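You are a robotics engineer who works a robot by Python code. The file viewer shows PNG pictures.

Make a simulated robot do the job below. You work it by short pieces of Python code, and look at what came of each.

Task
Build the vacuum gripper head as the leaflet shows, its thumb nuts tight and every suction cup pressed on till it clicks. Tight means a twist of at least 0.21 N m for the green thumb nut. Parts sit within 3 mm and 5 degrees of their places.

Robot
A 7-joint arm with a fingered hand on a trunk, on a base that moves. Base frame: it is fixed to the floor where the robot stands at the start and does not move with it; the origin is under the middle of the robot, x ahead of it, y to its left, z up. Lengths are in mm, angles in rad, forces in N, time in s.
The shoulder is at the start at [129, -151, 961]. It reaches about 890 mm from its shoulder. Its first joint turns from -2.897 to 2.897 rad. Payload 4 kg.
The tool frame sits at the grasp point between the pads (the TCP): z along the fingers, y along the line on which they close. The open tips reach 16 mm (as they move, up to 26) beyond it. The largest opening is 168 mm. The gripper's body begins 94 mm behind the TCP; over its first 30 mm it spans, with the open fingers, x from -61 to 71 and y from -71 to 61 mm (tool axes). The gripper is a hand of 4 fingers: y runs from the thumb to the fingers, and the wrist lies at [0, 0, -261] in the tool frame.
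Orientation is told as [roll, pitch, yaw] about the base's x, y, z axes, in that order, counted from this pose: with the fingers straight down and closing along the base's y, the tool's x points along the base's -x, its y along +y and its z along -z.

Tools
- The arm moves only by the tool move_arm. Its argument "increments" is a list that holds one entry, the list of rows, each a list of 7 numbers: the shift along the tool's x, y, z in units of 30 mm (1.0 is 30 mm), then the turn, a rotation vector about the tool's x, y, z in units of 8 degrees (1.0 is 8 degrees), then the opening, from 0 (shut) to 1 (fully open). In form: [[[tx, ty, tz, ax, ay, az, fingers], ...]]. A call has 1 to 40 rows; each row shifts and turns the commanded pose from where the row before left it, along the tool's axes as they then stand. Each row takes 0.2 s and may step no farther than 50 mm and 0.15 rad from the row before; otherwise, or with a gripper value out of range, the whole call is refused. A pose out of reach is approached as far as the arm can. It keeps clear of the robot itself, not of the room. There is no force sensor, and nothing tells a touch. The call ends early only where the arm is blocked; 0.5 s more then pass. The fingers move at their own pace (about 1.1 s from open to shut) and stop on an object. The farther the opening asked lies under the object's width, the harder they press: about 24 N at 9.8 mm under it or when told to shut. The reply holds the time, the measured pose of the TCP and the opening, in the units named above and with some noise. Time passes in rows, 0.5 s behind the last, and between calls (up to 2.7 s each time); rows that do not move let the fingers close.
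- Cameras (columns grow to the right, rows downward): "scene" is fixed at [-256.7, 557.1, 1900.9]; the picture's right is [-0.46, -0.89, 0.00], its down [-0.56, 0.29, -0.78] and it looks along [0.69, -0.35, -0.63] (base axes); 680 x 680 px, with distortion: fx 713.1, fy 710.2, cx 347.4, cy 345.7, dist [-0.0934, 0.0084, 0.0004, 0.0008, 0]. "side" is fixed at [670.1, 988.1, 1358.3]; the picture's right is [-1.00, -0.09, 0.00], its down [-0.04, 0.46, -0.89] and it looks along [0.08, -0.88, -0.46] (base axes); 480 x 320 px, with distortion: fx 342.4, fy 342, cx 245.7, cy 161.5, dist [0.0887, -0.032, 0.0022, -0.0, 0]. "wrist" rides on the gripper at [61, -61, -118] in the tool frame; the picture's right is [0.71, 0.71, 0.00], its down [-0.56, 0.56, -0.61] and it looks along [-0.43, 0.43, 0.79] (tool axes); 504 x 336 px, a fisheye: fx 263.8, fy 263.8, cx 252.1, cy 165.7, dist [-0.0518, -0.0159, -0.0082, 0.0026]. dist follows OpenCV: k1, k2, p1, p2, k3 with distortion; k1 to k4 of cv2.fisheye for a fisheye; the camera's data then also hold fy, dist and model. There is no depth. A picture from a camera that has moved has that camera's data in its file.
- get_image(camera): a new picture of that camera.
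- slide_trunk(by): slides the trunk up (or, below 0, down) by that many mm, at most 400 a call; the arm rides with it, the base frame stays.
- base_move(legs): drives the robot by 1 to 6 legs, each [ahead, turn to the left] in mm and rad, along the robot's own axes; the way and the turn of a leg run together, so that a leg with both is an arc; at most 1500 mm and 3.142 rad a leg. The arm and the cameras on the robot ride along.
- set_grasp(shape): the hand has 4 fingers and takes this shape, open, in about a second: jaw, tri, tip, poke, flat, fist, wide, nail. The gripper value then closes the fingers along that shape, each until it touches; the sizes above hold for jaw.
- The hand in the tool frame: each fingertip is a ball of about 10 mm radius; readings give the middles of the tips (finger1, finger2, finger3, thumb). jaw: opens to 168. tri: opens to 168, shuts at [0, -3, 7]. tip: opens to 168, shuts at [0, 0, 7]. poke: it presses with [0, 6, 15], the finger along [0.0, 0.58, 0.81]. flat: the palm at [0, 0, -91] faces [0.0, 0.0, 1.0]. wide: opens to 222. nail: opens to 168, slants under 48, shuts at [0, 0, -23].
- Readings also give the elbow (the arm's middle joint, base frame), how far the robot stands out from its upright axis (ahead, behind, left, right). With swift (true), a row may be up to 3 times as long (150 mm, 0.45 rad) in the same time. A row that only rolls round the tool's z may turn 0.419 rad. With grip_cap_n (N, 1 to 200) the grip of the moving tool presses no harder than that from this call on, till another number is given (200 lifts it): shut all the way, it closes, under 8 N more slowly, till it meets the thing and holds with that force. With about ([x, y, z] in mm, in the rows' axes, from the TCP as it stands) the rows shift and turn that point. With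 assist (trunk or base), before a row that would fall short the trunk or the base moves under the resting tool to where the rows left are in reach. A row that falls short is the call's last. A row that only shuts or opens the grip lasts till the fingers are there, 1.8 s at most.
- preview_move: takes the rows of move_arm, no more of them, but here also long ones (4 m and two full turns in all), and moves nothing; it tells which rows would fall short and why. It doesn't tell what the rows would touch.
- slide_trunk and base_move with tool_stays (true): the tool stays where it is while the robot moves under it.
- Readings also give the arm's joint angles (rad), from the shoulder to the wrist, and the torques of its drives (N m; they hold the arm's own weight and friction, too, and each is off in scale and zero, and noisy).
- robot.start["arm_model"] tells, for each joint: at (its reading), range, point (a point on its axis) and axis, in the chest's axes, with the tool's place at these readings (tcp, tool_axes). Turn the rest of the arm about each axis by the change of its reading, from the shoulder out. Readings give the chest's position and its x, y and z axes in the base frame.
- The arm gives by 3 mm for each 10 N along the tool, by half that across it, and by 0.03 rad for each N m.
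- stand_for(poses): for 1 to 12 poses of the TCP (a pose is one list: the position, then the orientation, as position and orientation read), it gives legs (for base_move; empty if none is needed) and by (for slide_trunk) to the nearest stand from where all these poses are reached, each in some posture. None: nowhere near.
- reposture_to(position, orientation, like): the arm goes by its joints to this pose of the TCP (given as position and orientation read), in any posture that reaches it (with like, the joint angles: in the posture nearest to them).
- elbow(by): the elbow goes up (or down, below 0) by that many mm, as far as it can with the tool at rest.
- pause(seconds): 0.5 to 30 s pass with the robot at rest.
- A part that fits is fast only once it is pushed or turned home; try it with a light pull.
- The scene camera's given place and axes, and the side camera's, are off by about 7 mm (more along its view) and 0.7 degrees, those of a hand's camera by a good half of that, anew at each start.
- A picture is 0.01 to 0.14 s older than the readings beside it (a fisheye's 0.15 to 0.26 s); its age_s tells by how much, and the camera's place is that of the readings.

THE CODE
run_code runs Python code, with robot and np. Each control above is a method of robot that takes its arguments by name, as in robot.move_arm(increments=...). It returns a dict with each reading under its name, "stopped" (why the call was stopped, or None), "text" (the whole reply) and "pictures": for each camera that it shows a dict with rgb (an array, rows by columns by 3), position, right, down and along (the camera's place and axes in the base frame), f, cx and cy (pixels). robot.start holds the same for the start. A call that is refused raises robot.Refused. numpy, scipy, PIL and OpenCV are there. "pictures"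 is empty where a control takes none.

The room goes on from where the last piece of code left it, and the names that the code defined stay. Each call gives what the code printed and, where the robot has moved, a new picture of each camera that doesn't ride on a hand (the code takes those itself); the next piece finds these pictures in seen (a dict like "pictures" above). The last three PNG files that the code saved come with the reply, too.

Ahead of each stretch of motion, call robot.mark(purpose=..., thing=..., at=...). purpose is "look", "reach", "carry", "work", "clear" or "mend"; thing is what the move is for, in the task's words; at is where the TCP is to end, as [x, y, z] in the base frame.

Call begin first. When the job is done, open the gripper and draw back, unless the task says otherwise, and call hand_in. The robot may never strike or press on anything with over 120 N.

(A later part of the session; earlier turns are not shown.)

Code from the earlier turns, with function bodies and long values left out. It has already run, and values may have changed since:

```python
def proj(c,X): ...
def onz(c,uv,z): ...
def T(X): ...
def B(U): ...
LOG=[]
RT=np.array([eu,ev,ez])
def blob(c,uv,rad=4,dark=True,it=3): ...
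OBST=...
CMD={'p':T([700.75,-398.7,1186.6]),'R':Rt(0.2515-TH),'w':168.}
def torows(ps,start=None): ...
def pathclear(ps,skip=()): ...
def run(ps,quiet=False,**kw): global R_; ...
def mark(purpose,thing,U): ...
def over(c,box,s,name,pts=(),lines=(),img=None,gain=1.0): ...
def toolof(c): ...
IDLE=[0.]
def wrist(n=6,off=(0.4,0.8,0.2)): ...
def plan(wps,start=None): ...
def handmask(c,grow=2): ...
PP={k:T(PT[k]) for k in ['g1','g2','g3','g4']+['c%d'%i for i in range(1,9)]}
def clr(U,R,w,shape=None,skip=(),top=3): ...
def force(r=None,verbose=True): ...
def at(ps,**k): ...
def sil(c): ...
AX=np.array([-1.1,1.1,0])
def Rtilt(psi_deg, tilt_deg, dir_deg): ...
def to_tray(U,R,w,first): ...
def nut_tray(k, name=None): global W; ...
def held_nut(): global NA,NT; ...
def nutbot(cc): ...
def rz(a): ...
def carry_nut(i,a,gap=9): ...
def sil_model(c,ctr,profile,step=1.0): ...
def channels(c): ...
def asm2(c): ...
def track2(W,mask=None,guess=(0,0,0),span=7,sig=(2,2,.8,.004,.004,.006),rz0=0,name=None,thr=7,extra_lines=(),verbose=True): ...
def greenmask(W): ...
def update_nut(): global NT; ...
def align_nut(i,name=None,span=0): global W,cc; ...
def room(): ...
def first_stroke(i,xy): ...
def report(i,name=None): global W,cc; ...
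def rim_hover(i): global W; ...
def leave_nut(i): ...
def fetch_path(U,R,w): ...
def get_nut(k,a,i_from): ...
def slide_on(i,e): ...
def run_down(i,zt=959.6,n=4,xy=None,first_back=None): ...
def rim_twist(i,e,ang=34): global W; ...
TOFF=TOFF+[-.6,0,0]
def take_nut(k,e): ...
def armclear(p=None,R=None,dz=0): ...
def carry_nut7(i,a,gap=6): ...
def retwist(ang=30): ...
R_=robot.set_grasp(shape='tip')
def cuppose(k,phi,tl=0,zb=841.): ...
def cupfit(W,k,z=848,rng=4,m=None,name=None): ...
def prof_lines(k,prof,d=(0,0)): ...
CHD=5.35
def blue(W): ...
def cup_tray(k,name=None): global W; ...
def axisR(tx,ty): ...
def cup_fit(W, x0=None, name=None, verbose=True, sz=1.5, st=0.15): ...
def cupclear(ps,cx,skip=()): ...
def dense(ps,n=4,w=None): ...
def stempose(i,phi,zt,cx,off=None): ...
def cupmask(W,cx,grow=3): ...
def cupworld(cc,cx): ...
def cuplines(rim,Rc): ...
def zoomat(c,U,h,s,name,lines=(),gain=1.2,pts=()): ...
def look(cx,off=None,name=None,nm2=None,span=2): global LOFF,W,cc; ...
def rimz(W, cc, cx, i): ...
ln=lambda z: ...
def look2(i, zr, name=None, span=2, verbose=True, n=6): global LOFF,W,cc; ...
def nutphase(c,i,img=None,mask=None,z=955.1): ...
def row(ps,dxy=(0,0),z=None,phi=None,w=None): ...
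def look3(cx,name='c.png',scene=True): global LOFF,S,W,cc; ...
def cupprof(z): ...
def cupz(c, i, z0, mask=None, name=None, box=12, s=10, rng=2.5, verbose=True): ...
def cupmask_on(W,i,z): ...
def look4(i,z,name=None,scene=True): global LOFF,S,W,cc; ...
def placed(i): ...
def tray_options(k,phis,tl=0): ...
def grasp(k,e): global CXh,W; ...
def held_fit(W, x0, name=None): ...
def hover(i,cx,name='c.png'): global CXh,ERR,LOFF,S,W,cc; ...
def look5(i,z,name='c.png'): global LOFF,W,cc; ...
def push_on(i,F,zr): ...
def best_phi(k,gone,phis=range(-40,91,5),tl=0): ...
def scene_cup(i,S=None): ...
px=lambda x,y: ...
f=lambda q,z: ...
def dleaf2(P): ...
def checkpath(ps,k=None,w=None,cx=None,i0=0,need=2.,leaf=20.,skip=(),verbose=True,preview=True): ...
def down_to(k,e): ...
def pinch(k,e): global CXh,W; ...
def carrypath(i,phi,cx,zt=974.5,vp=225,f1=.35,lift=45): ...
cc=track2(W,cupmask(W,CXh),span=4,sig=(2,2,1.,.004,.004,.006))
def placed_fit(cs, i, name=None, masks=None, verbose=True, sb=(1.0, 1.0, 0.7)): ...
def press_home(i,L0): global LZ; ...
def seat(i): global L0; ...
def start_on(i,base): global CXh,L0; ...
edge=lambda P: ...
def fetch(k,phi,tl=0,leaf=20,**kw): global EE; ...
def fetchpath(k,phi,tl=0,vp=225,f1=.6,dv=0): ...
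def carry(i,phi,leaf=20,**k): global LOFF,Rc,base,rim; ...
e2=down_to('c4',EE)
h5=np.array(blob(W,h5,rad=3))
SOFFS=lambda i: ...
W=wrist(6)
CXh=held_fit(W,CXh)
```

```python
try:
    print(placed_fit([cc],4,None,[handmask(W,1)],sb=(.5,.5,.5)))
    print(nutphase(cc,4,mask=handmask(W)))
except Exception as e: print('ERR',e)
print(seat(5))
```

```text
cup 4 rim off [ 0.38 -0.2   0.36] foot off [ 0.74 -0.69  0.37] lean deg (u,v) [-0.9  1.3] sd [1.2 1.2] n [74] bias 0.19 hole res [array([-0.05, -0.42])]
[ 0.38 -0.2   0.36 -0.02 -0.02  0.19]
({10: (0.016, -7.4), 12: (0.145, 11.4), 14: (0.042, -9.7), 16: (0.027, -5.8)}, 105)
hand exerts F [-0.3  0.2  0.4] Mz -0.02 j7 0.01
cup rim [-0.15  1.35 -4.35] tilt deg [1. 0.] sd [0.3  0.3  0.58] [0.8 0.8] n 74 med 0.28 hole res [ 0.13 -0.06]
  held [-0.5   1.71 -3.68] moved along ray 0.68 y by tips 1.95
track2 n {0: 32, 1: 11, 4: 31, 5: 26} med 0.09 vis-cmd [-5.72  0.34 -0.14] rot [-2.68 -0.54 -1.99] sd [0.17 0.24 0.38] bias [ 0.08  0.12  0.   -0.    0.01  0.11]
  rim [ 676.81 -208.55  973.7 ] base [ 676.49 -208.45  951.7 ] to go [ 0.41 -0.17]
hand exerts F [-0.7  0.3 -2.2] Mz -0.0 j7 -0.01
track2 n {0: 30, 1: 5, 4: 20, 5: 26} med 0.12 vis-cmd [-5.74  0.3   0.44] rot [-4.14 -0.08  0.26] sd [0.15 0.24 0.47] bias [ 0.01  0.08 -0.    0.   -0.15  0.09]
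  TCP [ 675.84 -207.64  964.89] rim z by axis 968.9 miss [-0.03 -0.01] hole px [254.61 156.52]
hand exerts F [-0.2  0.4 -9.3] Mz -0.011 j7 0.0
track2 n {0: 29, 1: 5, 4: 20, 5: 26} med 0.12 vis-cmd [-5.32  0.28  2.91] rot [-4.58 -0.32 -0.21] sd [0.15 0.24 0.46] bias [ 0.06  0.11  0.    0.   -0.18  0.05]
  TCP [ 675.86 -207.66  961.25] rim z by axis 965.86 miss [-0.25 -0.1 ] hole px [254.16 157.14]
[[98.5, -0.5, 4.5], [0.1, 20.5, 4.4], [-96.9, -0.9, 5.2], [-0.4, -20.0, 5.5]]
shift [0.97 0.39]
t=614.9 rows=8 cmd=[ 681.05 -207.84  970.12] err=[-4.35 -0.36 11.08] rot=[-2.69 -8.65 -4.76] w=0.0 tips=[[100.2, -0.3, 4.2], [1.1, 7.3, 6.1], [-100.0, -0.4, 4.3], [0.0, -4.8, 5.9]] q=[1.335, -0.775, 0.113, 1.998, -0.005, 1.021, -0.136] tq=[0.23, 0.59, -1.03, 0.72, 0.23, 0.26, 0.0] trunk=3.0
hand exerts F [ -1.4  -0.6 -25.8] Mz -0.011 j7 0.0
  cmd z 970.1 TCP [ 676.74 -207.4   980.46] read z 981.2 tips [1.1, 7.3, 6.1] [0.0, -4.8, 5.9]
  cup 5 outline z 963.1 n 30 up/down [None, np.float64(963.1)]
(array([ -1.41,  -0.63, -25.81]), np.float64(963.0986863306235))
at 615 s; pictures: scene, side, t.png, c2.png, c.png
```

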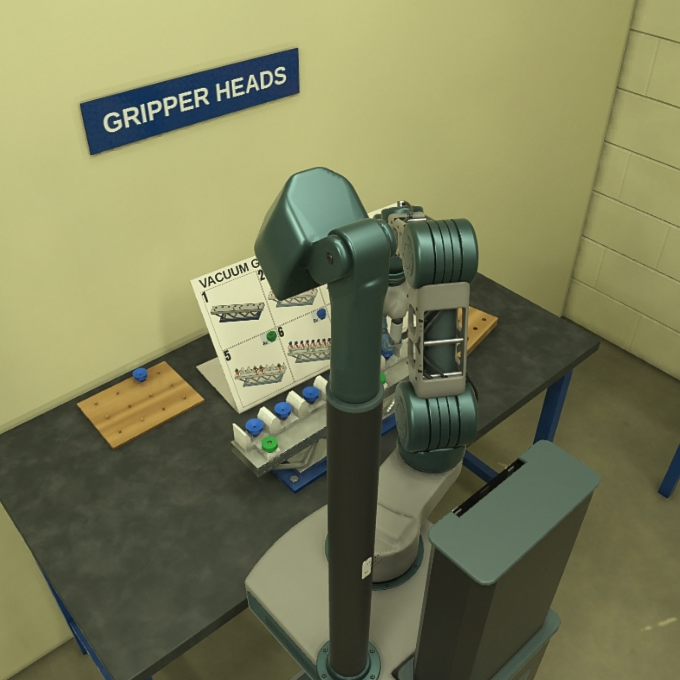

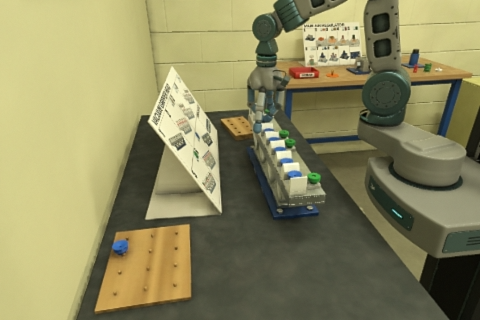

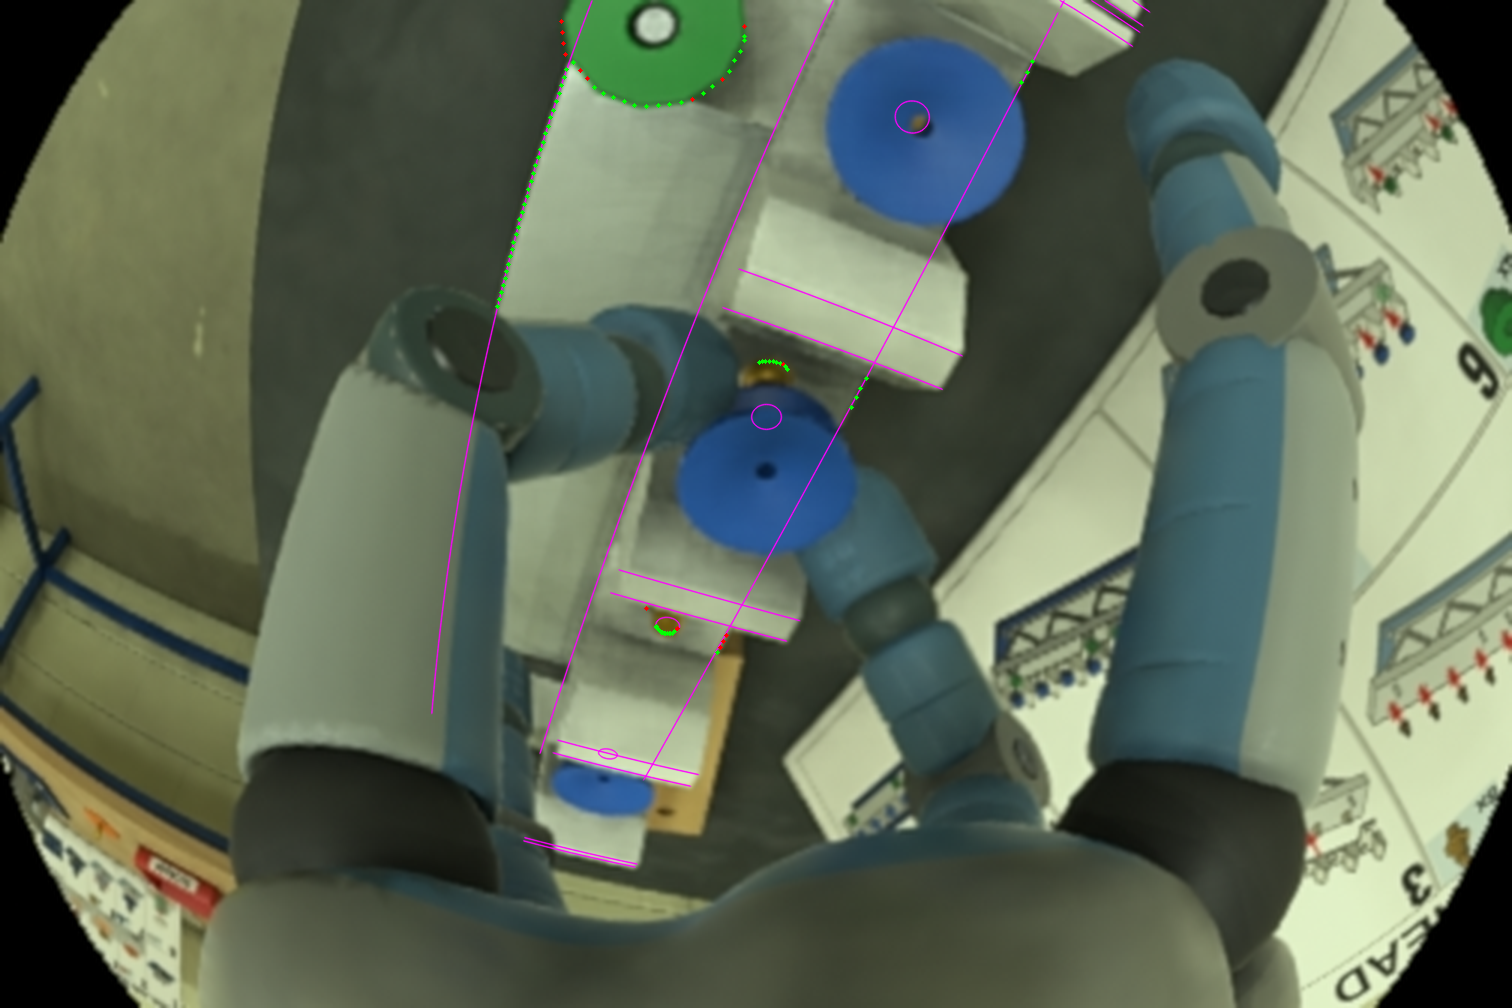

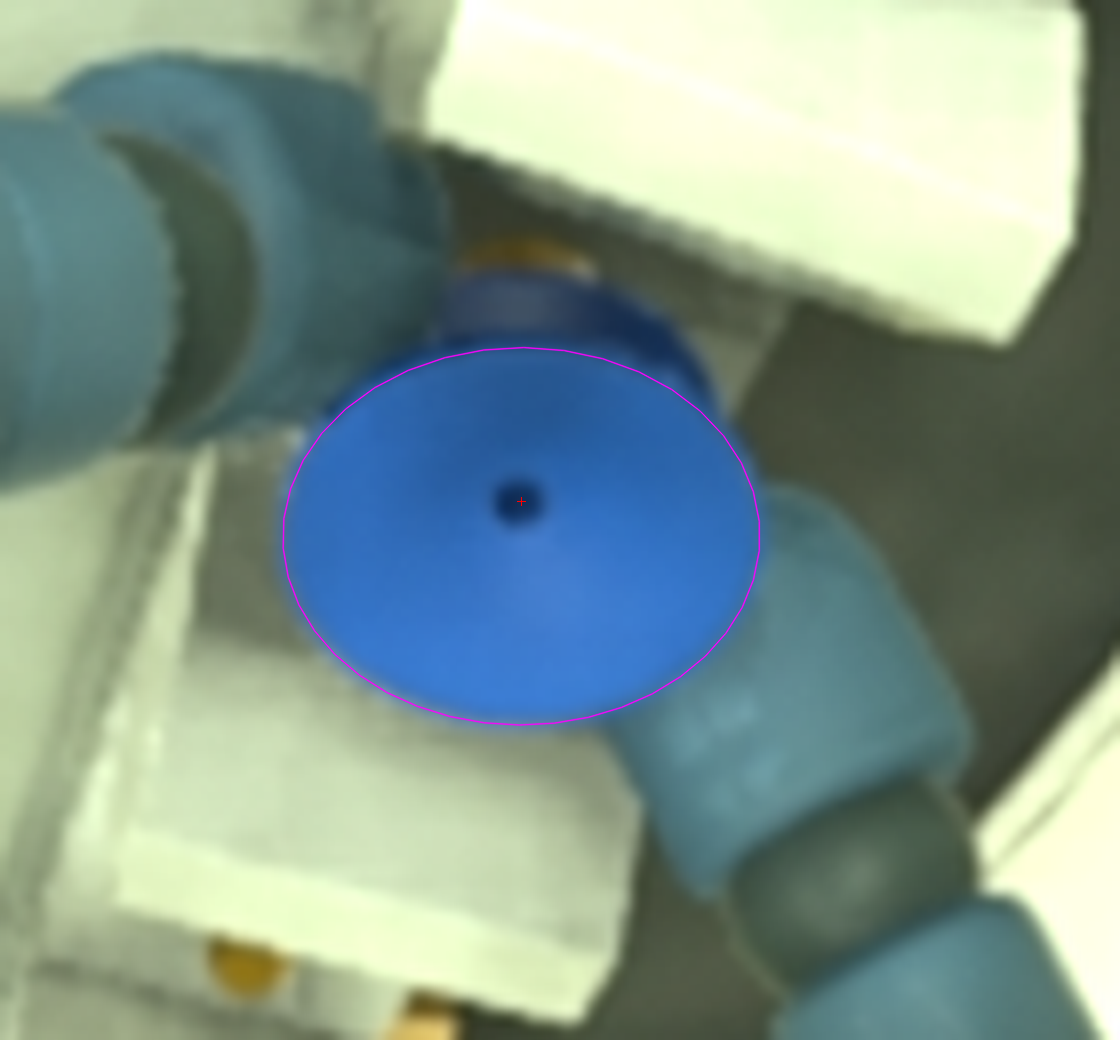

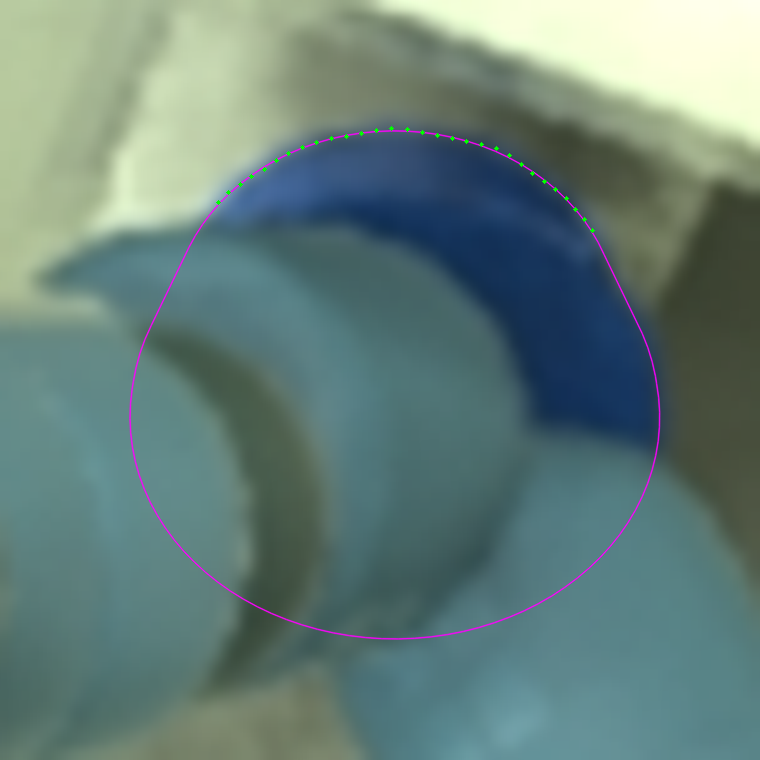

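```python
print(list(OBST.keys())); print(PP); print(TOFF, SOFFS(6))
```

```text
['beam', 'truss', 'plate', 'leaf', 'wall', 'stud0', 'stud3', 'stud4', 'stud7', 'p0', 'p1', 'p2', 'p3', 'p4', 'p5', 'p6', 'p7', 'barL', 'barR', 'c5', 'tray', 'nut0', 'nut3', 'nut4', 'nut7', 'cup0', 'cup1', 'cup2', 'cup3', 'cup7', 'cup4', 'cup5']
{'g1': array([1069.35,  260.94,  844.62]), 'g2': array([1072.91,  211.71,  844.62]), 'g3': array([1066.82,  123.56,  844.68]), 'g4': array([970.88, 220.63, 844.59]), 'c1': array([1011.8 ,  280.05,  843.17]), 'c2': array([1020.39,  235.85,  843.41]), 'c3': array([1010.96,  176.65,  843.78]), 'c4': array([1010.68,  124.55,  844.17]), 'c5': array([1073.4 ,  164.96,  843.03]), 'c6': array([967.19, 268.74, 843.73]), 'c7': array([956.72, 175.9 , 843.32]), 'c8': array([956.22, 124.27, 843.58])}
[-0.6 -1.9  0.1] [-6.13 -0.4   0.4 ]
at 615 s; pictures: none, as the robot has not moved
```

```python
print(OBST['wall'](np.array([[1100,160,900.]])))
print(robot.start['arm_model'])
print(R_['text'])
```

```text
[35.]
{'at': [1.13918, -0.86202, -0.39898, 1.77238, -0.00105, 1.76802, -1.84691], 'range': [[-2.86234, 2.86234], [-2.35619, 2.35619], [-1.46608, 2.05949], [0.03491, 2.56563], [-1.46608, 1.46608], [-2.00713, 2.00713], [-3.00197, 3.00197]], 'point': [[60.0, 0.0, -159.7], [129.5, -150.7, -79.7], [129.5, -150.7, 0.1], [63.4, -131.9, 255.7], [256.1, -186.8, 332.4], [326.7, -206.8, 347.1], [326.7, -206.8, 277.1]], 'axis': [[0.0, 0.0, -1.0], [0.0, 0.0, -1.0], [0.2737, 0.9618, 0.0], [0.2737, 0.9618, 0.0], [0.1885, -0.0537, -0.9806], [0.2727, 0.9621, -0.0002], [-0.0001, -0.0002, -1.0]], 'slides': [False, False, False, False, False, False, False], 'tcp': [326.7, -206.8, 86.3], 'tool_axes': [[-1.0, 0.0001, 0.0001], [0.0001, 1.0, -0.0002], [-0.0001, -0.0002, -1.0]]}
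clock: 614.9
position: [707.3, -31.7, 981.2]
orientation: [0.009, 0.001, -1.732]
width: 0.0
shape: tip
fingertips: [[100.2, -0.3, 4.2], [1.1, 7.3, 6.1], [-100.0, -0.4, 4.3], [0.0, -4.8, 5.9]]
joint angles: [1.335, -0.775, 0.113, 1.998, -0.005, 1.021, -0.136]
joint torques: [0.23, 0.59, -1.03, 0.72, 0.23, 0.26, 0.0]
elbow: [451.7, 46.7, 1359.2]
joints allow a turn about the tool's z of: [3.316, -2.967]
trunk travel left (down, up): [-587.0, 3.0]
robot x, y, heading: [255.5, 191.0, 0.26]
stands out: [438.0, 260.0, 267.0, 442.0]
chest position: [252.3, 196.9, 1102.4]
chest axes: [[0.9669, 0.2552, 0.001], [-0.2552, 0.9669, -0.001], [-0.0012, 0.0007, 1.0]]
at 615 s; pictures: none, as the robot has not moved
```

```python
for r in LOG[-40:]:
    if r.get('shape')=='tip': print(r['clock'],r['width'],r['fingertips'])
OBST['wall']=lambda P:1128-P[:,0]
for tl in (10,12,14,16,18,20):
    for ph in (14,17,20,23):
        U,R=cuppose('c5',ph,tl,842.5); IDLE[0]=0; a=clr(U,R,40,skip=('c5',),top=3); IDLE[0]=1; b=clr(U,R,24,skip=('c5',),top=3); print(tl,ph,a,b)
```

```text
526.0 28.9 [[97.0, 0.5, 4.9], [0.1, 22.5, 5.5], [-97.1, 0.2, 4.4], [0.1, -20.1, 5.2]]
527.1 29.0 [[97.0, 0.5, 4.9], [-0.4, 20.6, 5.2], [-97.1, 0.2, 4.4], [0.1, -20.1, 5.2]]
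528.2 29.5 [[97.0, 0.5, 4.9], [-0.4, 20.6, 5.2], [-97.1, 0.2, 4.4], [-0.1, -20.9, 5.7]]
531.3 0.0 [[119.0, 0.2, -8.8], [0.0, 7.3, 6.1], [-119.0, 0.2, -8.0], [0.0, -4.6, 5.9]]
533.0 0.0 [[96.5, 0.0, 4.7], [0.0, 7.3, 6.1], [-96.7, -0.4, 4.6], [0.1, -5.0, 4.6]]
536.7 42.5 [[124.0, 1.1, -11.7], [-0.4, 30.2, 6.5], [-123.7, -0.4, -13.1], [-0.1, -31.3, 7.2]]
537.8 42.5 [[124.0, 1.1, -11.7], [-0.4, 30.2, 6.5], [-123.7, -0.4, -13.1], [-0.1, -31.3, 7.2]]
539.8 27.4 [[105.9, -0.2, 0.7], [-0.2, 23.6, 6.1], [-105.6, 0.0, 0.0], [0.8, -19.3, 4.6]]
544.3 27.2 [[97.5, 0.0, 5.7], [-0.5, 22.9, 6.0], [-98.8, -0.2, 5.3], [0.8, -19.3, 4.6]]
545.4 27.3 [[97.5, 0.0, 5.7], [-0.5, 22.9, 6.0], [-98.8, -0.2, 5.3], [0.0, -19.2, 5.7]]
546.5 27.6 [[97.5, 0.0, 5.7], [-0.1, 22.5, 4.5], [-98.8, -0.2, 5.3], [0.0, -19.2, 5.7]]
549.6 0.2 [[119.6, 0.0, -9.1], [-0.7, 8.0, 6.3], [-120.0, 0.4, -9.0], [0.0, -4.3, 6.6]]
551.3 0.2 [[108.7, 0.3, 0.3], [-0.7, 8.0, 6.3], [-109.1, 0.2, 0.2], [0.1, -4.6, 4.7]]
555.6 41.2 [[123.6, 0.0, -11.7], [-0.9, 30.8, 6.4], [-124.0, -0.1, -11.7], [-0.1, -30.0, 7.0]]
556.7 41.2 [[123.6, 0.0, -11.7], [0.5, 30.1, 6.7], [-124.0, -0.1, -11.7], [-0.1, -30.0, 7.0]]
558.7 26.3 [[105.1, 0.3, 2.0], [-0.2, 22.4, 5.5], [-105.1, 0.2, 1.4], [-0.3, -19.6, 5.0]]
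564.4 25.6 [[96.8, 0.0, 4.4], [0.6, 21.0, 6.6], [-96.9, -0.1, 5.0], [-0.1, -19.9, 6.6]]
565.3 26.3 [[96.8, 0.0, 4.4], [0.6, 21.0, 6.6], [-96.9, -0.1, 5.0], [-0.1, -19.9, 6.6]]
566.4 26.4 [[96.8, 0.0, 4.4], [0.7, 20.4, 4.2], [-96.9, -0.1, 5.0], [-0.1, -19.9, 6.6]]
567.5 26.5 [[96.8, 0.0, 4.4], [-0.4, 19.9, 4.8], [-96.9, -0.1, 5.0], [-0.1, -19.9, 6.6]]
570.6 0.2 [[120.3, 0.6, -8.9], [0.9, 7.6, 6.9], [-119.1, -0.6, -8.9], [-0.5, -5.5, 5.2]]
572.4 0.2 [[98.1, 0.6, 4.6], [-0.6, 6.6, 5.6], [-98.5, 0.4, 4.2], [-0.5, -5.5, 5.2]]
577.9 40.9 [[123.5, 0.5, -13.6], [0.7, 31.1, 6.5], [-123.3, -0.4, -12.6], [-0.1, -29.6, 6.6]]
579.0 40.9 [[123.5, 0.5, -13.6], [0.7, 31.1, 6.5], [-123.3, -0.4, -12.6], [-0.1, -29.6, 6.6]]
581.0 25.4 [[103.9, -0.3, 1.3], [0.4, 20.3, 7.2], [-103.9, -0.3, 2.2], [-0.1, -20.4, 6.0]]
586.0 25.6 [[97.6, 0.6, 5.1], [0.7, 20.3, 5.8], [-98.4, -0.1, 4.4], [-0.1, -20.4, 6.0]]
586.8 25.7 [[97.6, 0.6, 5.1], [0.7, 20.3, 5.8], [-98.4, -0.1, 4.4], [-0.1, -20.4, 6.0]]
587.9 25.9 [[97.6, 0.6, 5.1], [0.7, 20.3, 5.8], [-98.4, -0.1, 4.4], [-0.1, -20.4, 6.0]]
589.0 26.4 [[97.6, 0.6, 5.1], [0.7, 20.3, 5.8], [-98.4, -0.1, 4.4], [-0.1, -20.4, 6.0]]
592.0 0.0 [[122.2, -0.6, -9.8], [0.7, 5.7, 6.1], [-120.6, 0.0, -10.1], [0.3, -7.6, 4.9]]
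594.0 0.0 [[97.6, 0.2, 4.8], [0.7, 5.7, 6.1], [-98.5, 0.0, 4.3], [0.1, -6.3, 5.4]]
598.9 41.9 [[123.8, 0.0, -12.7], [-0.2, 29.7, 6.6], [-124.1, 0.8, -12.6], [0.0, -29.7, 7.7]]
600.0 41.9 [[123.8, 0.0, -12.7], [-0.2, 29.7, 6.6], [-124.1, 0.8, -12.6], [0.0, -29.7, 7.7]]
601.1 27.5 [[123.0, -0.7, -12.0], [-0.1, 22.2, 6.1], [-122.9, 0.3, -11.3], [0.1, -21.0, 5.6]]
606.5 28.0 [[98.5, -0.5, 4.5], [0.2, 21.4, 5.7], [-96.9, -0.9, 5.2], [-0.4, -20.0, 5.5]]
607.4 28.3 [[98.5, -0.5, 4.5], [-0.3, 21.2, 4.5], [-96.9, -0.9, 5.2], [-0.4, -20.0, 5.5]]
608.5 28.4 [[98.5, -0.5, 4.5], [-0.3, 21.2, 4.5], [-96.9, -0.9, 5.2], [-0.4, -20.0, 5.5]]
609.6 28.8 [[98.5, -0.5, 4.5], [0.1, 20.5, 4.4], [-96.9, -0.9, 5.2], [-0.4, -20.0, 5.5]]
612.7 0.0 [[117.8, 0.1, -7.0], [-0.2, 7.1, 7.1], [-118.2, -0.5, -7.8], [0.0, -4.8, 5.9]]
614.9 0.0 [[100.2, -0.3, 4.2], [1.1, 7.3, 6.1], [-100.0, -0.4, 4.3], [0.0, -4.8, 5.9]]
10 14 [('wall', -4.1), ('tray', 0.1), ('leaf', 58.9)] [('wall', 0.8), ('tray', 1.4), ('leaf', 55.8)]
10 17 [('wall', -3.3), ('tray', 0.2), ('leaf', 58.8)] [('tray', 1.4), ('wall', 1.5), ('leaf', 58.8)]
10 20 [('wall', -2.3), ('tray', 0.3), ('leaf', 58.7)] [('tray', 0.6), ('wall', 2.5), ('leaf', 58.7)]
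10 23 [('wall', -1.1), ('tray', 0.4), ('leaf', 58.6)] [('tray', -0.2), ('wall', 3.5), ('leaf', 58.6)]
12 14 [('wall', -2.0), ('tray', -0.9), ('leaf', 56.6)] [('tray', 0.6), ('wall', 2.9), ('leaf', 55.9)]
12 17 [('wall', -1.1), ('tray', -0.8), ('leaf', 56.5)] [('tray', 0.4), ('wall', 3.6), ('leaf', 56.5)]
12 20 [('tray', -0.7), ('wall', -0.1), ('leaf', 56.4)] [('tray', -0.6), ('wall', 4.5), ('leaf', 56.4)]
12 23 [('tray', -0.6), ('wall', 1.0), ('leaf', 56.4)] [('tray', -1.6), ('wall', 5.6), ('leaf', 56.4)]
14 14 [('tray', -2.0), ('wall', 0.3), ('leaf', 55.0)] [('tray', -0.2), ('wall', 5.0), ('leaf', 55.0)]
14 17 [('tray', -1.9), ('wall', 1.1), ('leaf', 54.9)] [('tray', -0.6), ('wall', 5.8), ('leaf', 54.9)]
14 20 [('tray', -1.8), ('wall', 2.1), ('leaf', 54.8)] [('tray', -1.8), ('wall', 6.7), ('leaf', 54.8)]
14 23 [('tray', -1.6), ('wall', 2.3), ('leaf', 54.7)] [('tray', -2.9), ('wall', 7.7), ('leaf', 54.7)]
16 14 [('tray', -3.0), ('wall', 2.6), ('leaf', 53.9)] [('tray', -0.9), ('wall', 7.2), ('leaf', 53.9)]
16 17 [('tray', -2.9), ('wall', 3.4), ('leaf', 53.9)] [('tray', -1.6), ('wall', 8.0), ('leaf', 53.9)]
16 20 [('tray', -2.8), ('wall', 4.4), ('leaf', 53.8)] [('tray', -3.0), ('wall', 8.9), ('leaf', 53.8)]
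16 23 [('tray', -2.6), ('wall', 3.4), ('leaf', 53.7)] [('tray', -4.3), ('wall', 8.2), ('leaf', 53.7)]
18 14 [('tray', -4.0), ('wall', 4.9), ('leaf', 53.5)] [('tray', -1.7), ('wall', 9.4), ('leaf', 53.5)]
18 17 [('tray', -3.9), ('wall', 5.7), ('leaf', 53.5)] [('tray', -2.7), ('wall', 10.2), ('leaf', 53.5)]
18 20 [('tray', -3.8), ('wall', 6.7), ('leaf', 53.4)] [('tray', -4.1), ('wall', 11.1), ('leaf', 53.4)]
18 23 [('tray', -3.6), ('wall', 4.6), ('leaf', 53.3)] [('tray', -5.6), ('wall', 8.6), ('leaf', 53.3)]
20 14 [('tray', -5.0), ('wall', 7.3), ('leaf', 53.8)] [('tray', -2.5), ('wall', 11.7), ('leaf', 53.8)]
20 17 [('tray', -4.9), ('wall', 8.1), ('leaf', 53.7)] [('tray', -3.7), ('wall', 12.5), ('leaf', 53.7)]
20 20 [('tray', -4.8), ('wall', 9.0), ('leaf', 53.7)] [('tray', -5.3), ('wall', 13.3), ('leaf', 53.7)]
20 23 [('tray', -4.6), ('wall', 5.8), ('leaf', 53.6)] [('tray', -6.9), ('wall', 9.1), ('leaf', 53.6)]
at 615 s; pictures: none, as the robot has not moved
```

```python
for kw in [dict(),dict(vp=235,f1=.5),dict(vp=240,f1=.7),dict(vp=235,f1=.6,dv=10)]:
    ps,U=fetchpath('c5',20,15,**kw); print(kw,U.round(1)); checkpath(ps,i0=8)
ps,U=fetchpath('c5',20,15)
for q in ps: print(q['p'].round(0),round(q['w']))
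print(robot.preview_move(increments=[torows(ps)])['text'])
```

```text
{} [1070.4  165.6  847.4]
25 rows; clear [(8.1, 'wall', 91), (8.1, 'wall', 91), (8.1, 'wall', 91)] leaflet 37.0 cup (99,) | every row is in reach | OK
{'vp': 235, 'f1': 0.5} [1070.4  165.6  847.4]
25 rows; clear [(8.1, 'wall', 91), (8.1, 'wall', 91), (8.1, 'wall', 91)] leaflet 46.4 cup (99,) | every row is in reach | OK
{'vp': 240, 'f1': 0.7} [1070.4  165.6  847.4]
25 rows; clear [(8.1, 'wall', 91), (8.1, 'wall', 91), (8.1, 'wall', 91)] leaflet 52.9 cup (99,) | every row is in reach | OK
{'vp': 235, 'f1': 0.6, 'dv': 10} [1070.4  165.6  847.4]
26 rows; clear [(8.1, 'wall', 95), (8.1, 'wall', 95), (8.1, 'wall', 95)] leaflet 47.1 cup (99,) | every row is in reach | OK
[ 681. -208.  985.] 0
[ 681. -208. 1001.] 0
[ 681. -203. 1016.] 0
[ 682. -180. 1035.] 0
[ 684. -139. 1048.] 0
[ 686.  -95. 1048.] 0
[ 689.  -51. 1048.] 8
[ 692.   -8. 1048.] 8
[ 695.   36. 1048.] 15
[ 700.   79. 1047.] 15
[ 714.  120. 1044.] 23
[ 738.  157. 1038.] 30
[ 766.  188. 1030.] 37
[ 803.  210. 1020.] 42
[ 844.  218. 1007.] 42
[886. 219. 995.] 42
[928. 221. 983.] 42
[969. 223. 970.] 42
[1010.  219.  954.] 42
[1037.  202.  933.] 42
[1056.  178.  911.] 42
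[1065.  167.  892.] 42
[1065.  167.  876.] 42
[1065.  167.  876.] 42
[1065.  167.  876.] 42
every row is in reach
fingertips at the last pose, as now bent (base frame): [[931.0, 509.0, 863.0], [992.0, 430.0, 872.0], [1042.0, 343.0, 882.0], [983.0, 423.0, 869.0]]
at 615 s; pictures: scene, side
```

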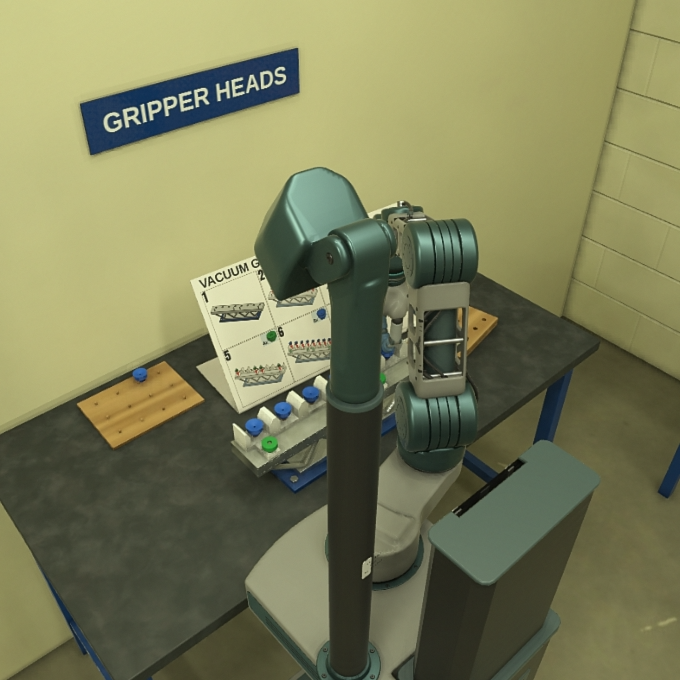

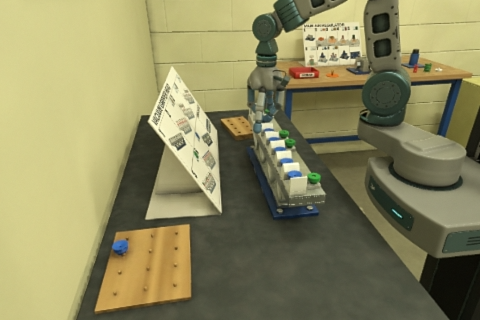

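```python
EE=fetch('c5',20,15,vp=235,f1=.6)
W5a=W
over(W,(0,0,504,336),3,'w.png',gain=1.2)
```

```text
25 rows; clear [(8.1, 'wall', 91), (8.1, 'wall', 91), (8.1, 'wall', 91)] leaflet 46.9 cup (99,) | every row is in reach | OK
t=620.0 rows=25 cmd=[1064.99  167.02  876.29] err=[-4.53 -2.   -0.69] rot=[-2.12 -1.09 -7.94] w=42.1 tips=[[124.1, -0.5, -12.9], [-0.5, 29.8, 6.4], [-124.0, 0.6, -13.3], [-0.1, -29.9, 6.2]] q=[0.377, -0.588, 0.897, 1.19, 0.086, 0.796, -0.194] tq=[-0.44, 0.03, -18.05, -6.75, 0.16, -0.43, 0.02] trunk=3.0
hand exerts F [ 1.5 -0.1  0. ] Mz -0.038 j7 0.02
cup - grip centre [  9.36   0.77 -22.11] rim-hole (array([-0.24, -0.08,  0.  ]), np.float64(16.02), 39)
at 620 s; pictures: scene, side, c0.png, w.png
```

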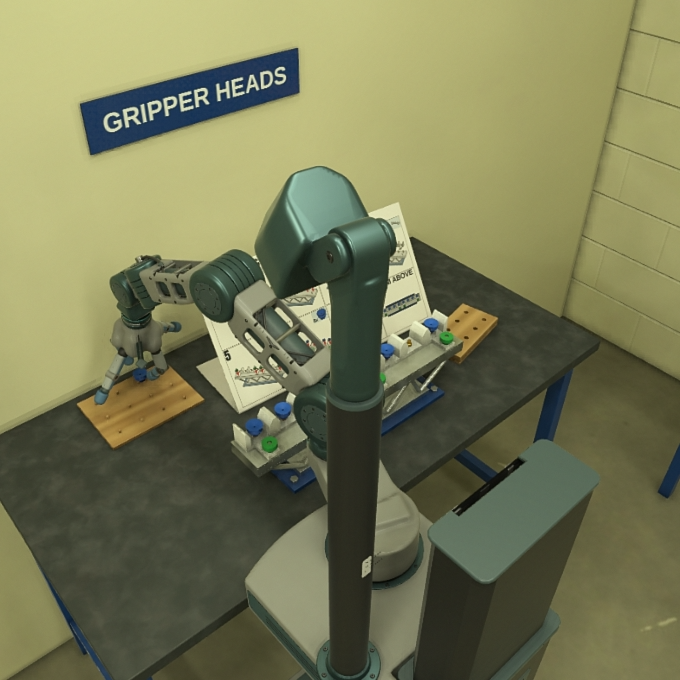

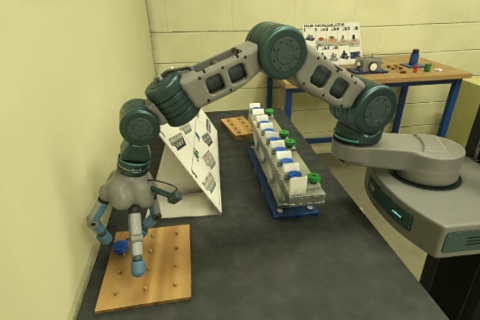

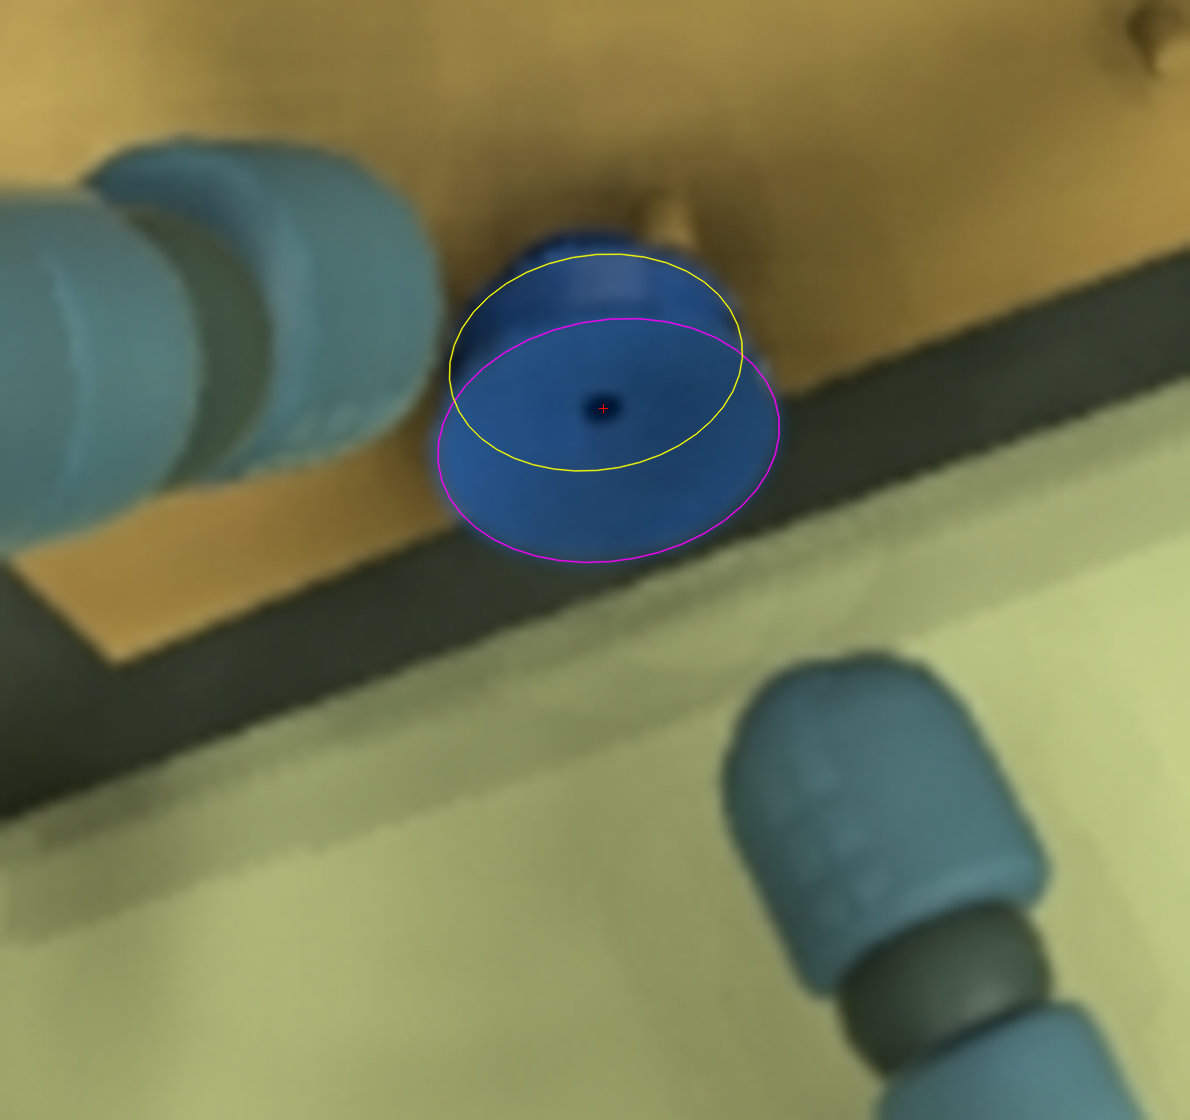

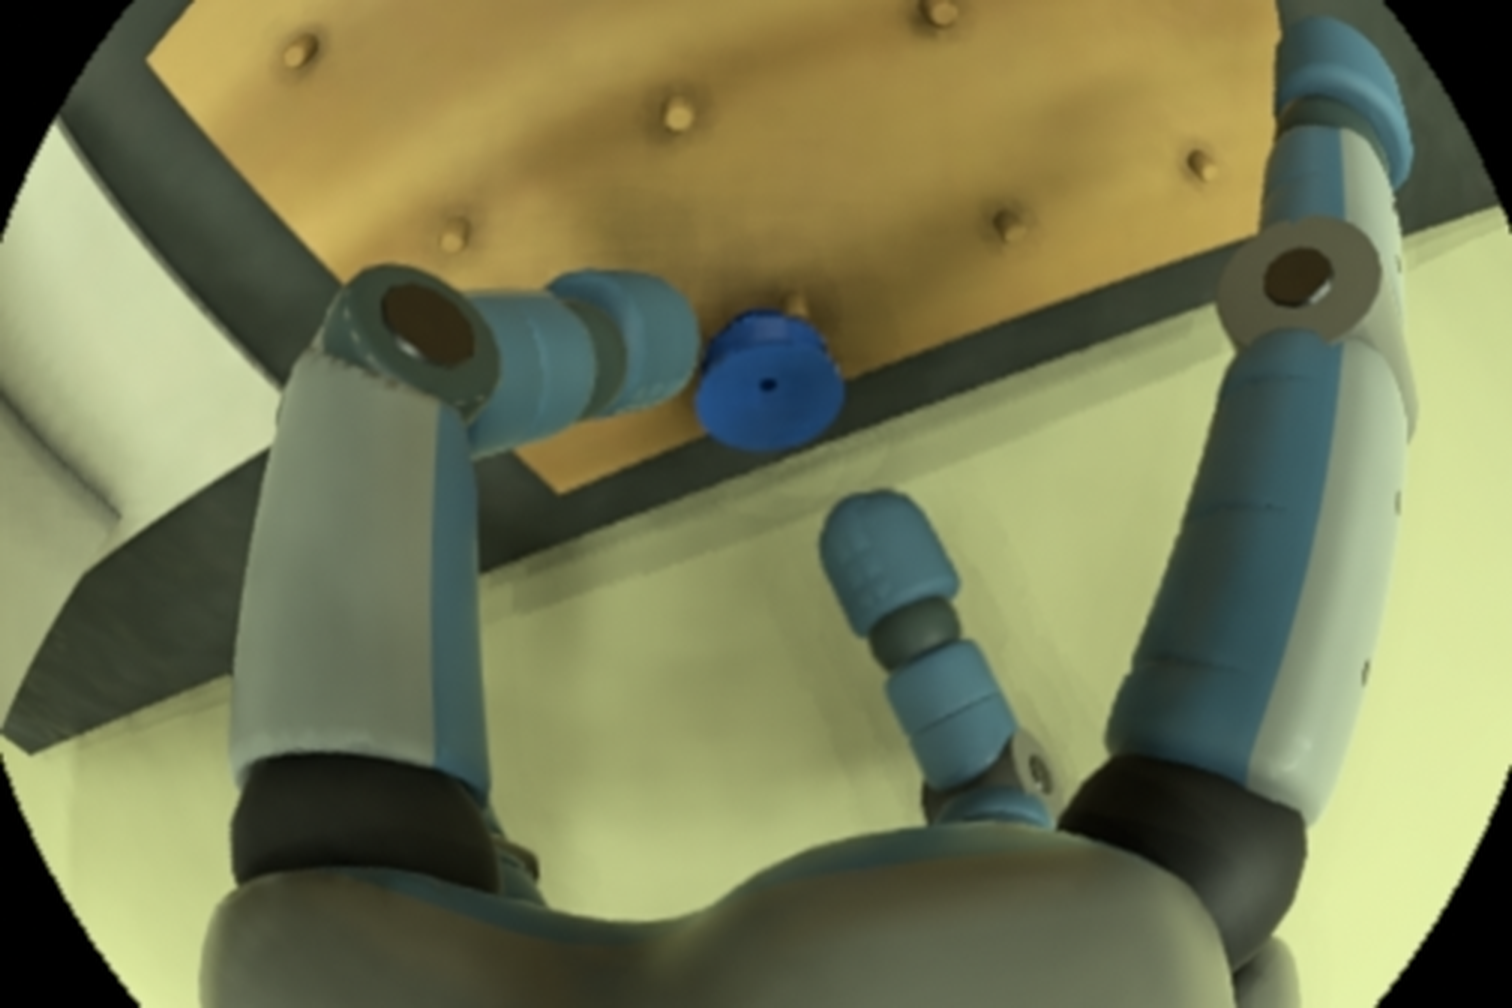

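```python
def tz(px,z): return T(np.ravel(onz(W,np.array(px,float),z))).round(1)
c=lambda x,y:(170+(x+.5)/7-.5,70+(y+.5)/7-.5)
for n,p in dict(edge=c(300,705),edge2=c(1000,445),b1=c(300,750),b1b=c(1000,485),b2=c(300,838),b2b=c(1000,590),tray=c(118,663)).items(): print(n,tz(p,818),tz(p,826))
d=lambda x,y:((x+.5)/3-.5,(y+.5)/3-.5)
for n,p,q in [('c4',d(455,240),d(454,228)),('c3',d(678,117),d(678,105)),('g2',d(1013,232),d(1002,218)),('g1',d(1207,170),d(1195,157)),('c8',d(295,58),d(305,47)),('c2',d(942,13),d(935,5)),('own',d(798,311),d(795,298))]:
    print(n,'top@832',tz(p,832),'foot@826',tz(q,826))
print('cam',T(W['position']))
g=W['f64'].mean(2); import cv2
from PIL import Image
lo=cv2.GaussianBlur(g,(0,0),12); hp=np.clip(128+(g-lo)*8,0,255).astype(np.uint8)
Image.fromarray(hp).resize((1512,1008),Image.BICUBIC).save('hp.png')
```

```text
edge [1128.2  102.   818. ] [1119.1  107.3  826. ]
edge2 [1127.4  199.2  818. ] [1118.4  199.2  826. ]
b1 [1136.9   96.8  818. ] [1127.4  102.4  826. ]
b1b [1134.4  197.4  818. ] [1125.   197.6  826. ]
b2 [1155.9   85.4  818. ] [1145.3   91.6  826. ]
b2b [1154.6  192.5  818. ] [1144.1  192.9  826. ]
tray [1108.1   86.3  818. ] [1100.1   92.5  826. ]
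c4 top@832 [1014.2  124.3  832. ] foot@826 [1014.   122.6  826. ]
c3 top@832 [1013.6  176.1  832. ] foot@826 [1013.6  176.2  826. ]
g2 top@832 [1067.8  228.8  832. ] foot@826 [1067.8  228.4  826. ]
g1 top@832 [1067.3  280.8  832. ] foot@826 [1067.3  281.   826. ]
c8 top@832 [959.4 122.7 832. ] foot@826 [959.  122.5 826. ]
c2 top@832 [1013.   228.4  832. ] foot@826 [1013.3  228.9  826. ]
own top@832 [1067.8  177.7  832. ] foot@826 [1068.8  177.5  826. ]
cam [959.08 200.84 967.27]
at 620 s; pictures: hp.png
```

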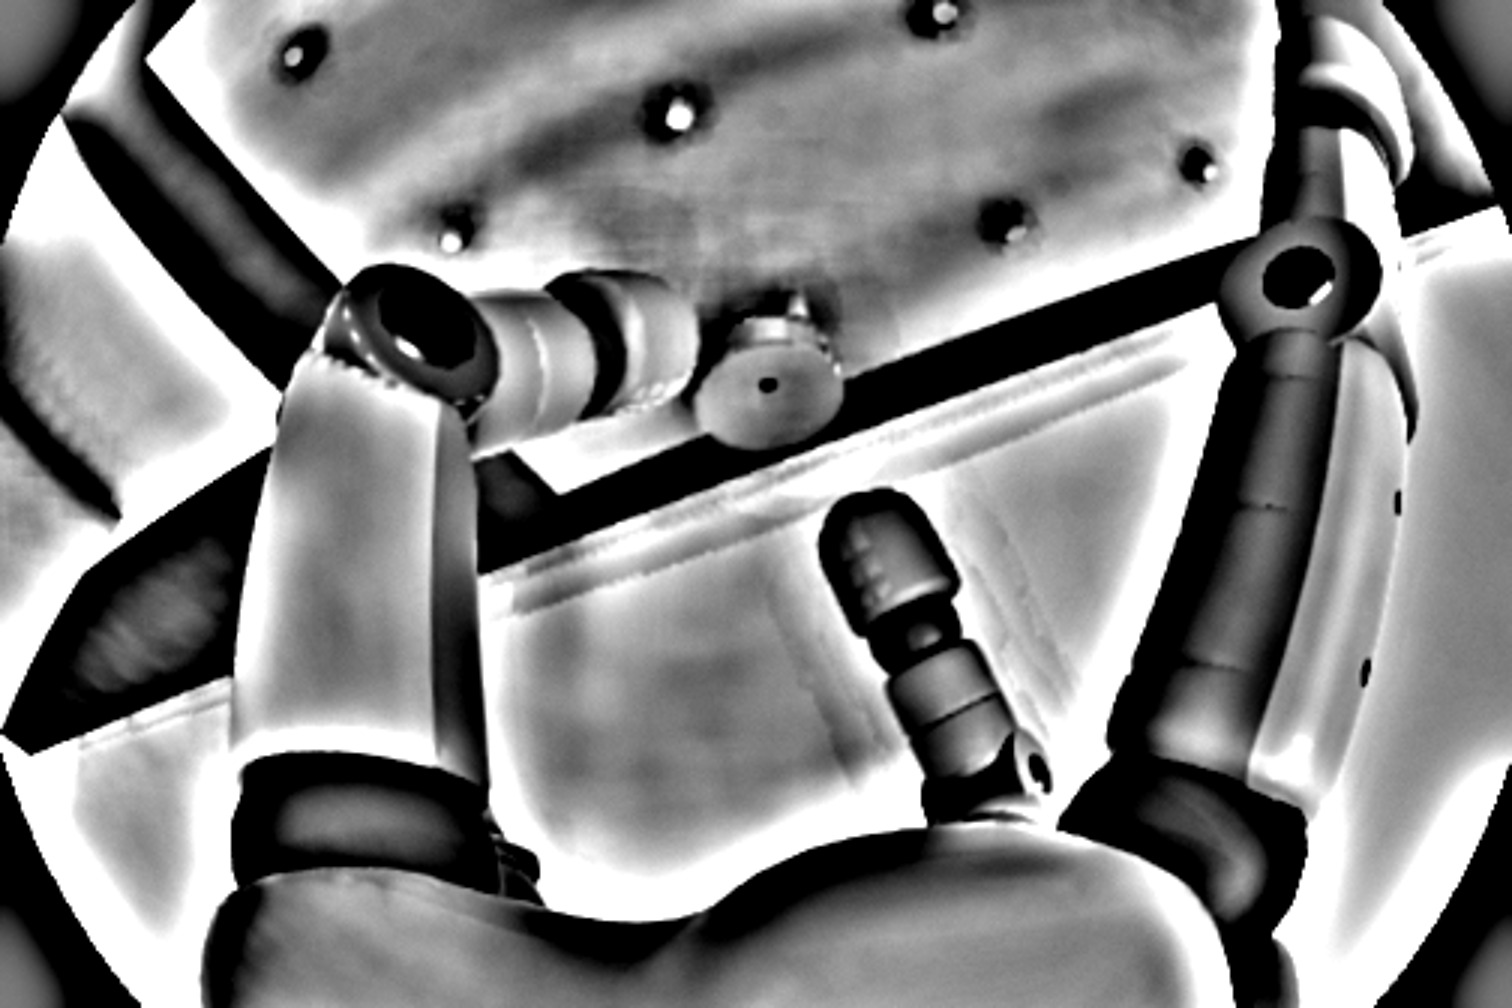

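```python
e=EE; n=CMD['R'][:,2]; tg=CMD['p']+e-[0,0,4.0]-[.5,0,0]
p,Rr=toolof(W); print('cup at',(T(p)+RT@Rr@(AX+[0,0,6.5])+e).round(1),'tg',tg.round(1))
ps=plan([dict(p=tg-n*14,v=12,b=5),dict(p=tg,v=9)])
for q in ps: q['w']=38
at(ps); at(ps)
IDLE[0]=0; pc=pathclear(dense(ps),skip=('c5','tray')); print(pc, clr(tg+TOFF,CMD['R'],38,skip=('c5',)))
assert pc[0]>1
mark('reach','blue suction cup',tg); run(ps); force(); e2=cup_tray('c5','c.png'); W5b=W
over(W,(0,0,504,336),3,'w.png',gain=1.2)
```

```text
cup at [1075.4  165.9  848. ] tg [1073.8  167.8  850.2]
(0.3, 'wall', 19) [('tray', -0.2), ('wall', 0.9), ('leaf', 55.0)]
Traceback (most recent call last):
  File "code229", line 7, in <module>
    assert pc[0]>1
           ^^^^^^^
AssertionError
at 620 s; pictures: none, as the robot has not moved
```

```python
C5=np.array([1075.4,165.9,848.]); off5=TOFF-CMD['R']@AX
def pose5(xy,ph,tl,zb):
    R=Rtilt(ph-90,tl,180); return np.r_[xy,zb]-R@np.array([AX[0],AX[1],6.5])-(TOFF-R@AX),R
print(pose5(C5[:2],20,15,844.)[0])
for ph,tl,zb in [(21,16,844.3),(22,16,844.3),(21,17,844.6)]:
    U,R=pose5(C5[:2]-[.5,0],ph,tl,zb); IDLE[0]=0; print(ph,tl,U.round(1),clr(U+TOFF,R,38,skip=('c5',)),clr(U,R,38,skip=('c5',)))
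U,R=pose5(C5[:2]-[.5,0],21,16,844.3); n=R[:,2]
ps=plan([dict(p=U-n*14,R=R,v=12,b=5),dict(p=U,v=9)])
for q in ps: q['w']=38
at(ps); at(ps)
pc=pathclear(dense(ps),skip=('c5','tray')); print(pc)
assert pc[0]>1
mark('reach','blue suction cup',U); run(ps); force(); e2=cup_tray('c5','c.png'); W5b=W
over(W,(0,0,504,336),3,'w.png',gain=1.2)
```

```text
[1074.32  167.8   850.18]
21 16 [1073.7  167.8  850.4] [('tray', -0.3), ('wall', 2.4), ('leaf', 54.6)] [('tray', -0.4), ('wall', 1.8), ('leaf', 56.4)]
22 16 [1073.7  167.8  850.4] [('tray', -0.2), ('wall', 2.4), ('leaf', 54.6)] [('tray', -0.3), ('wall', 1.8), ('leaf', 56.4)]
21 17 [1073.6  167.8  850.7] [('tray', -0.4), ('wall', 3.5), ('leaf', 54.2)] [('tray', -0.5), ('wall', 2.9), ('leaf', 56.1)]
(1.8, 'wall', 19)
t=621.5 rows=5 cmd=[1073.71  167.8   850.45] err=[-4.31 -2.2   1.45] rot=[-1.35 -5.2  -1.95] w=36.5 tips=[[123.8, 0.0, -11.8], [0.3, 28.9, 6.8], [-124.5, -0.8, -11.1], [0.3, -25.8, 6.3]] q=[0.368, -0.576, 0.958, 1.173, 0.082, 0.733, -0.215] tq=[-0.15, 0.68, -15.75, -5.34, 0.19, 0.21, -0.02] trunk=3.0
hand exerts F [ 0.2 -0.9 -3.5] Mz 0.005 j7 -0.02
cup - grip centre [-1.13 -0.34  3.7 ] rim-hole (array([-0.6 , -0.05,  0.  ]), np.float64(15.92), 31)
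at 622 s; pictures: scene, side, c.png, w.png
```

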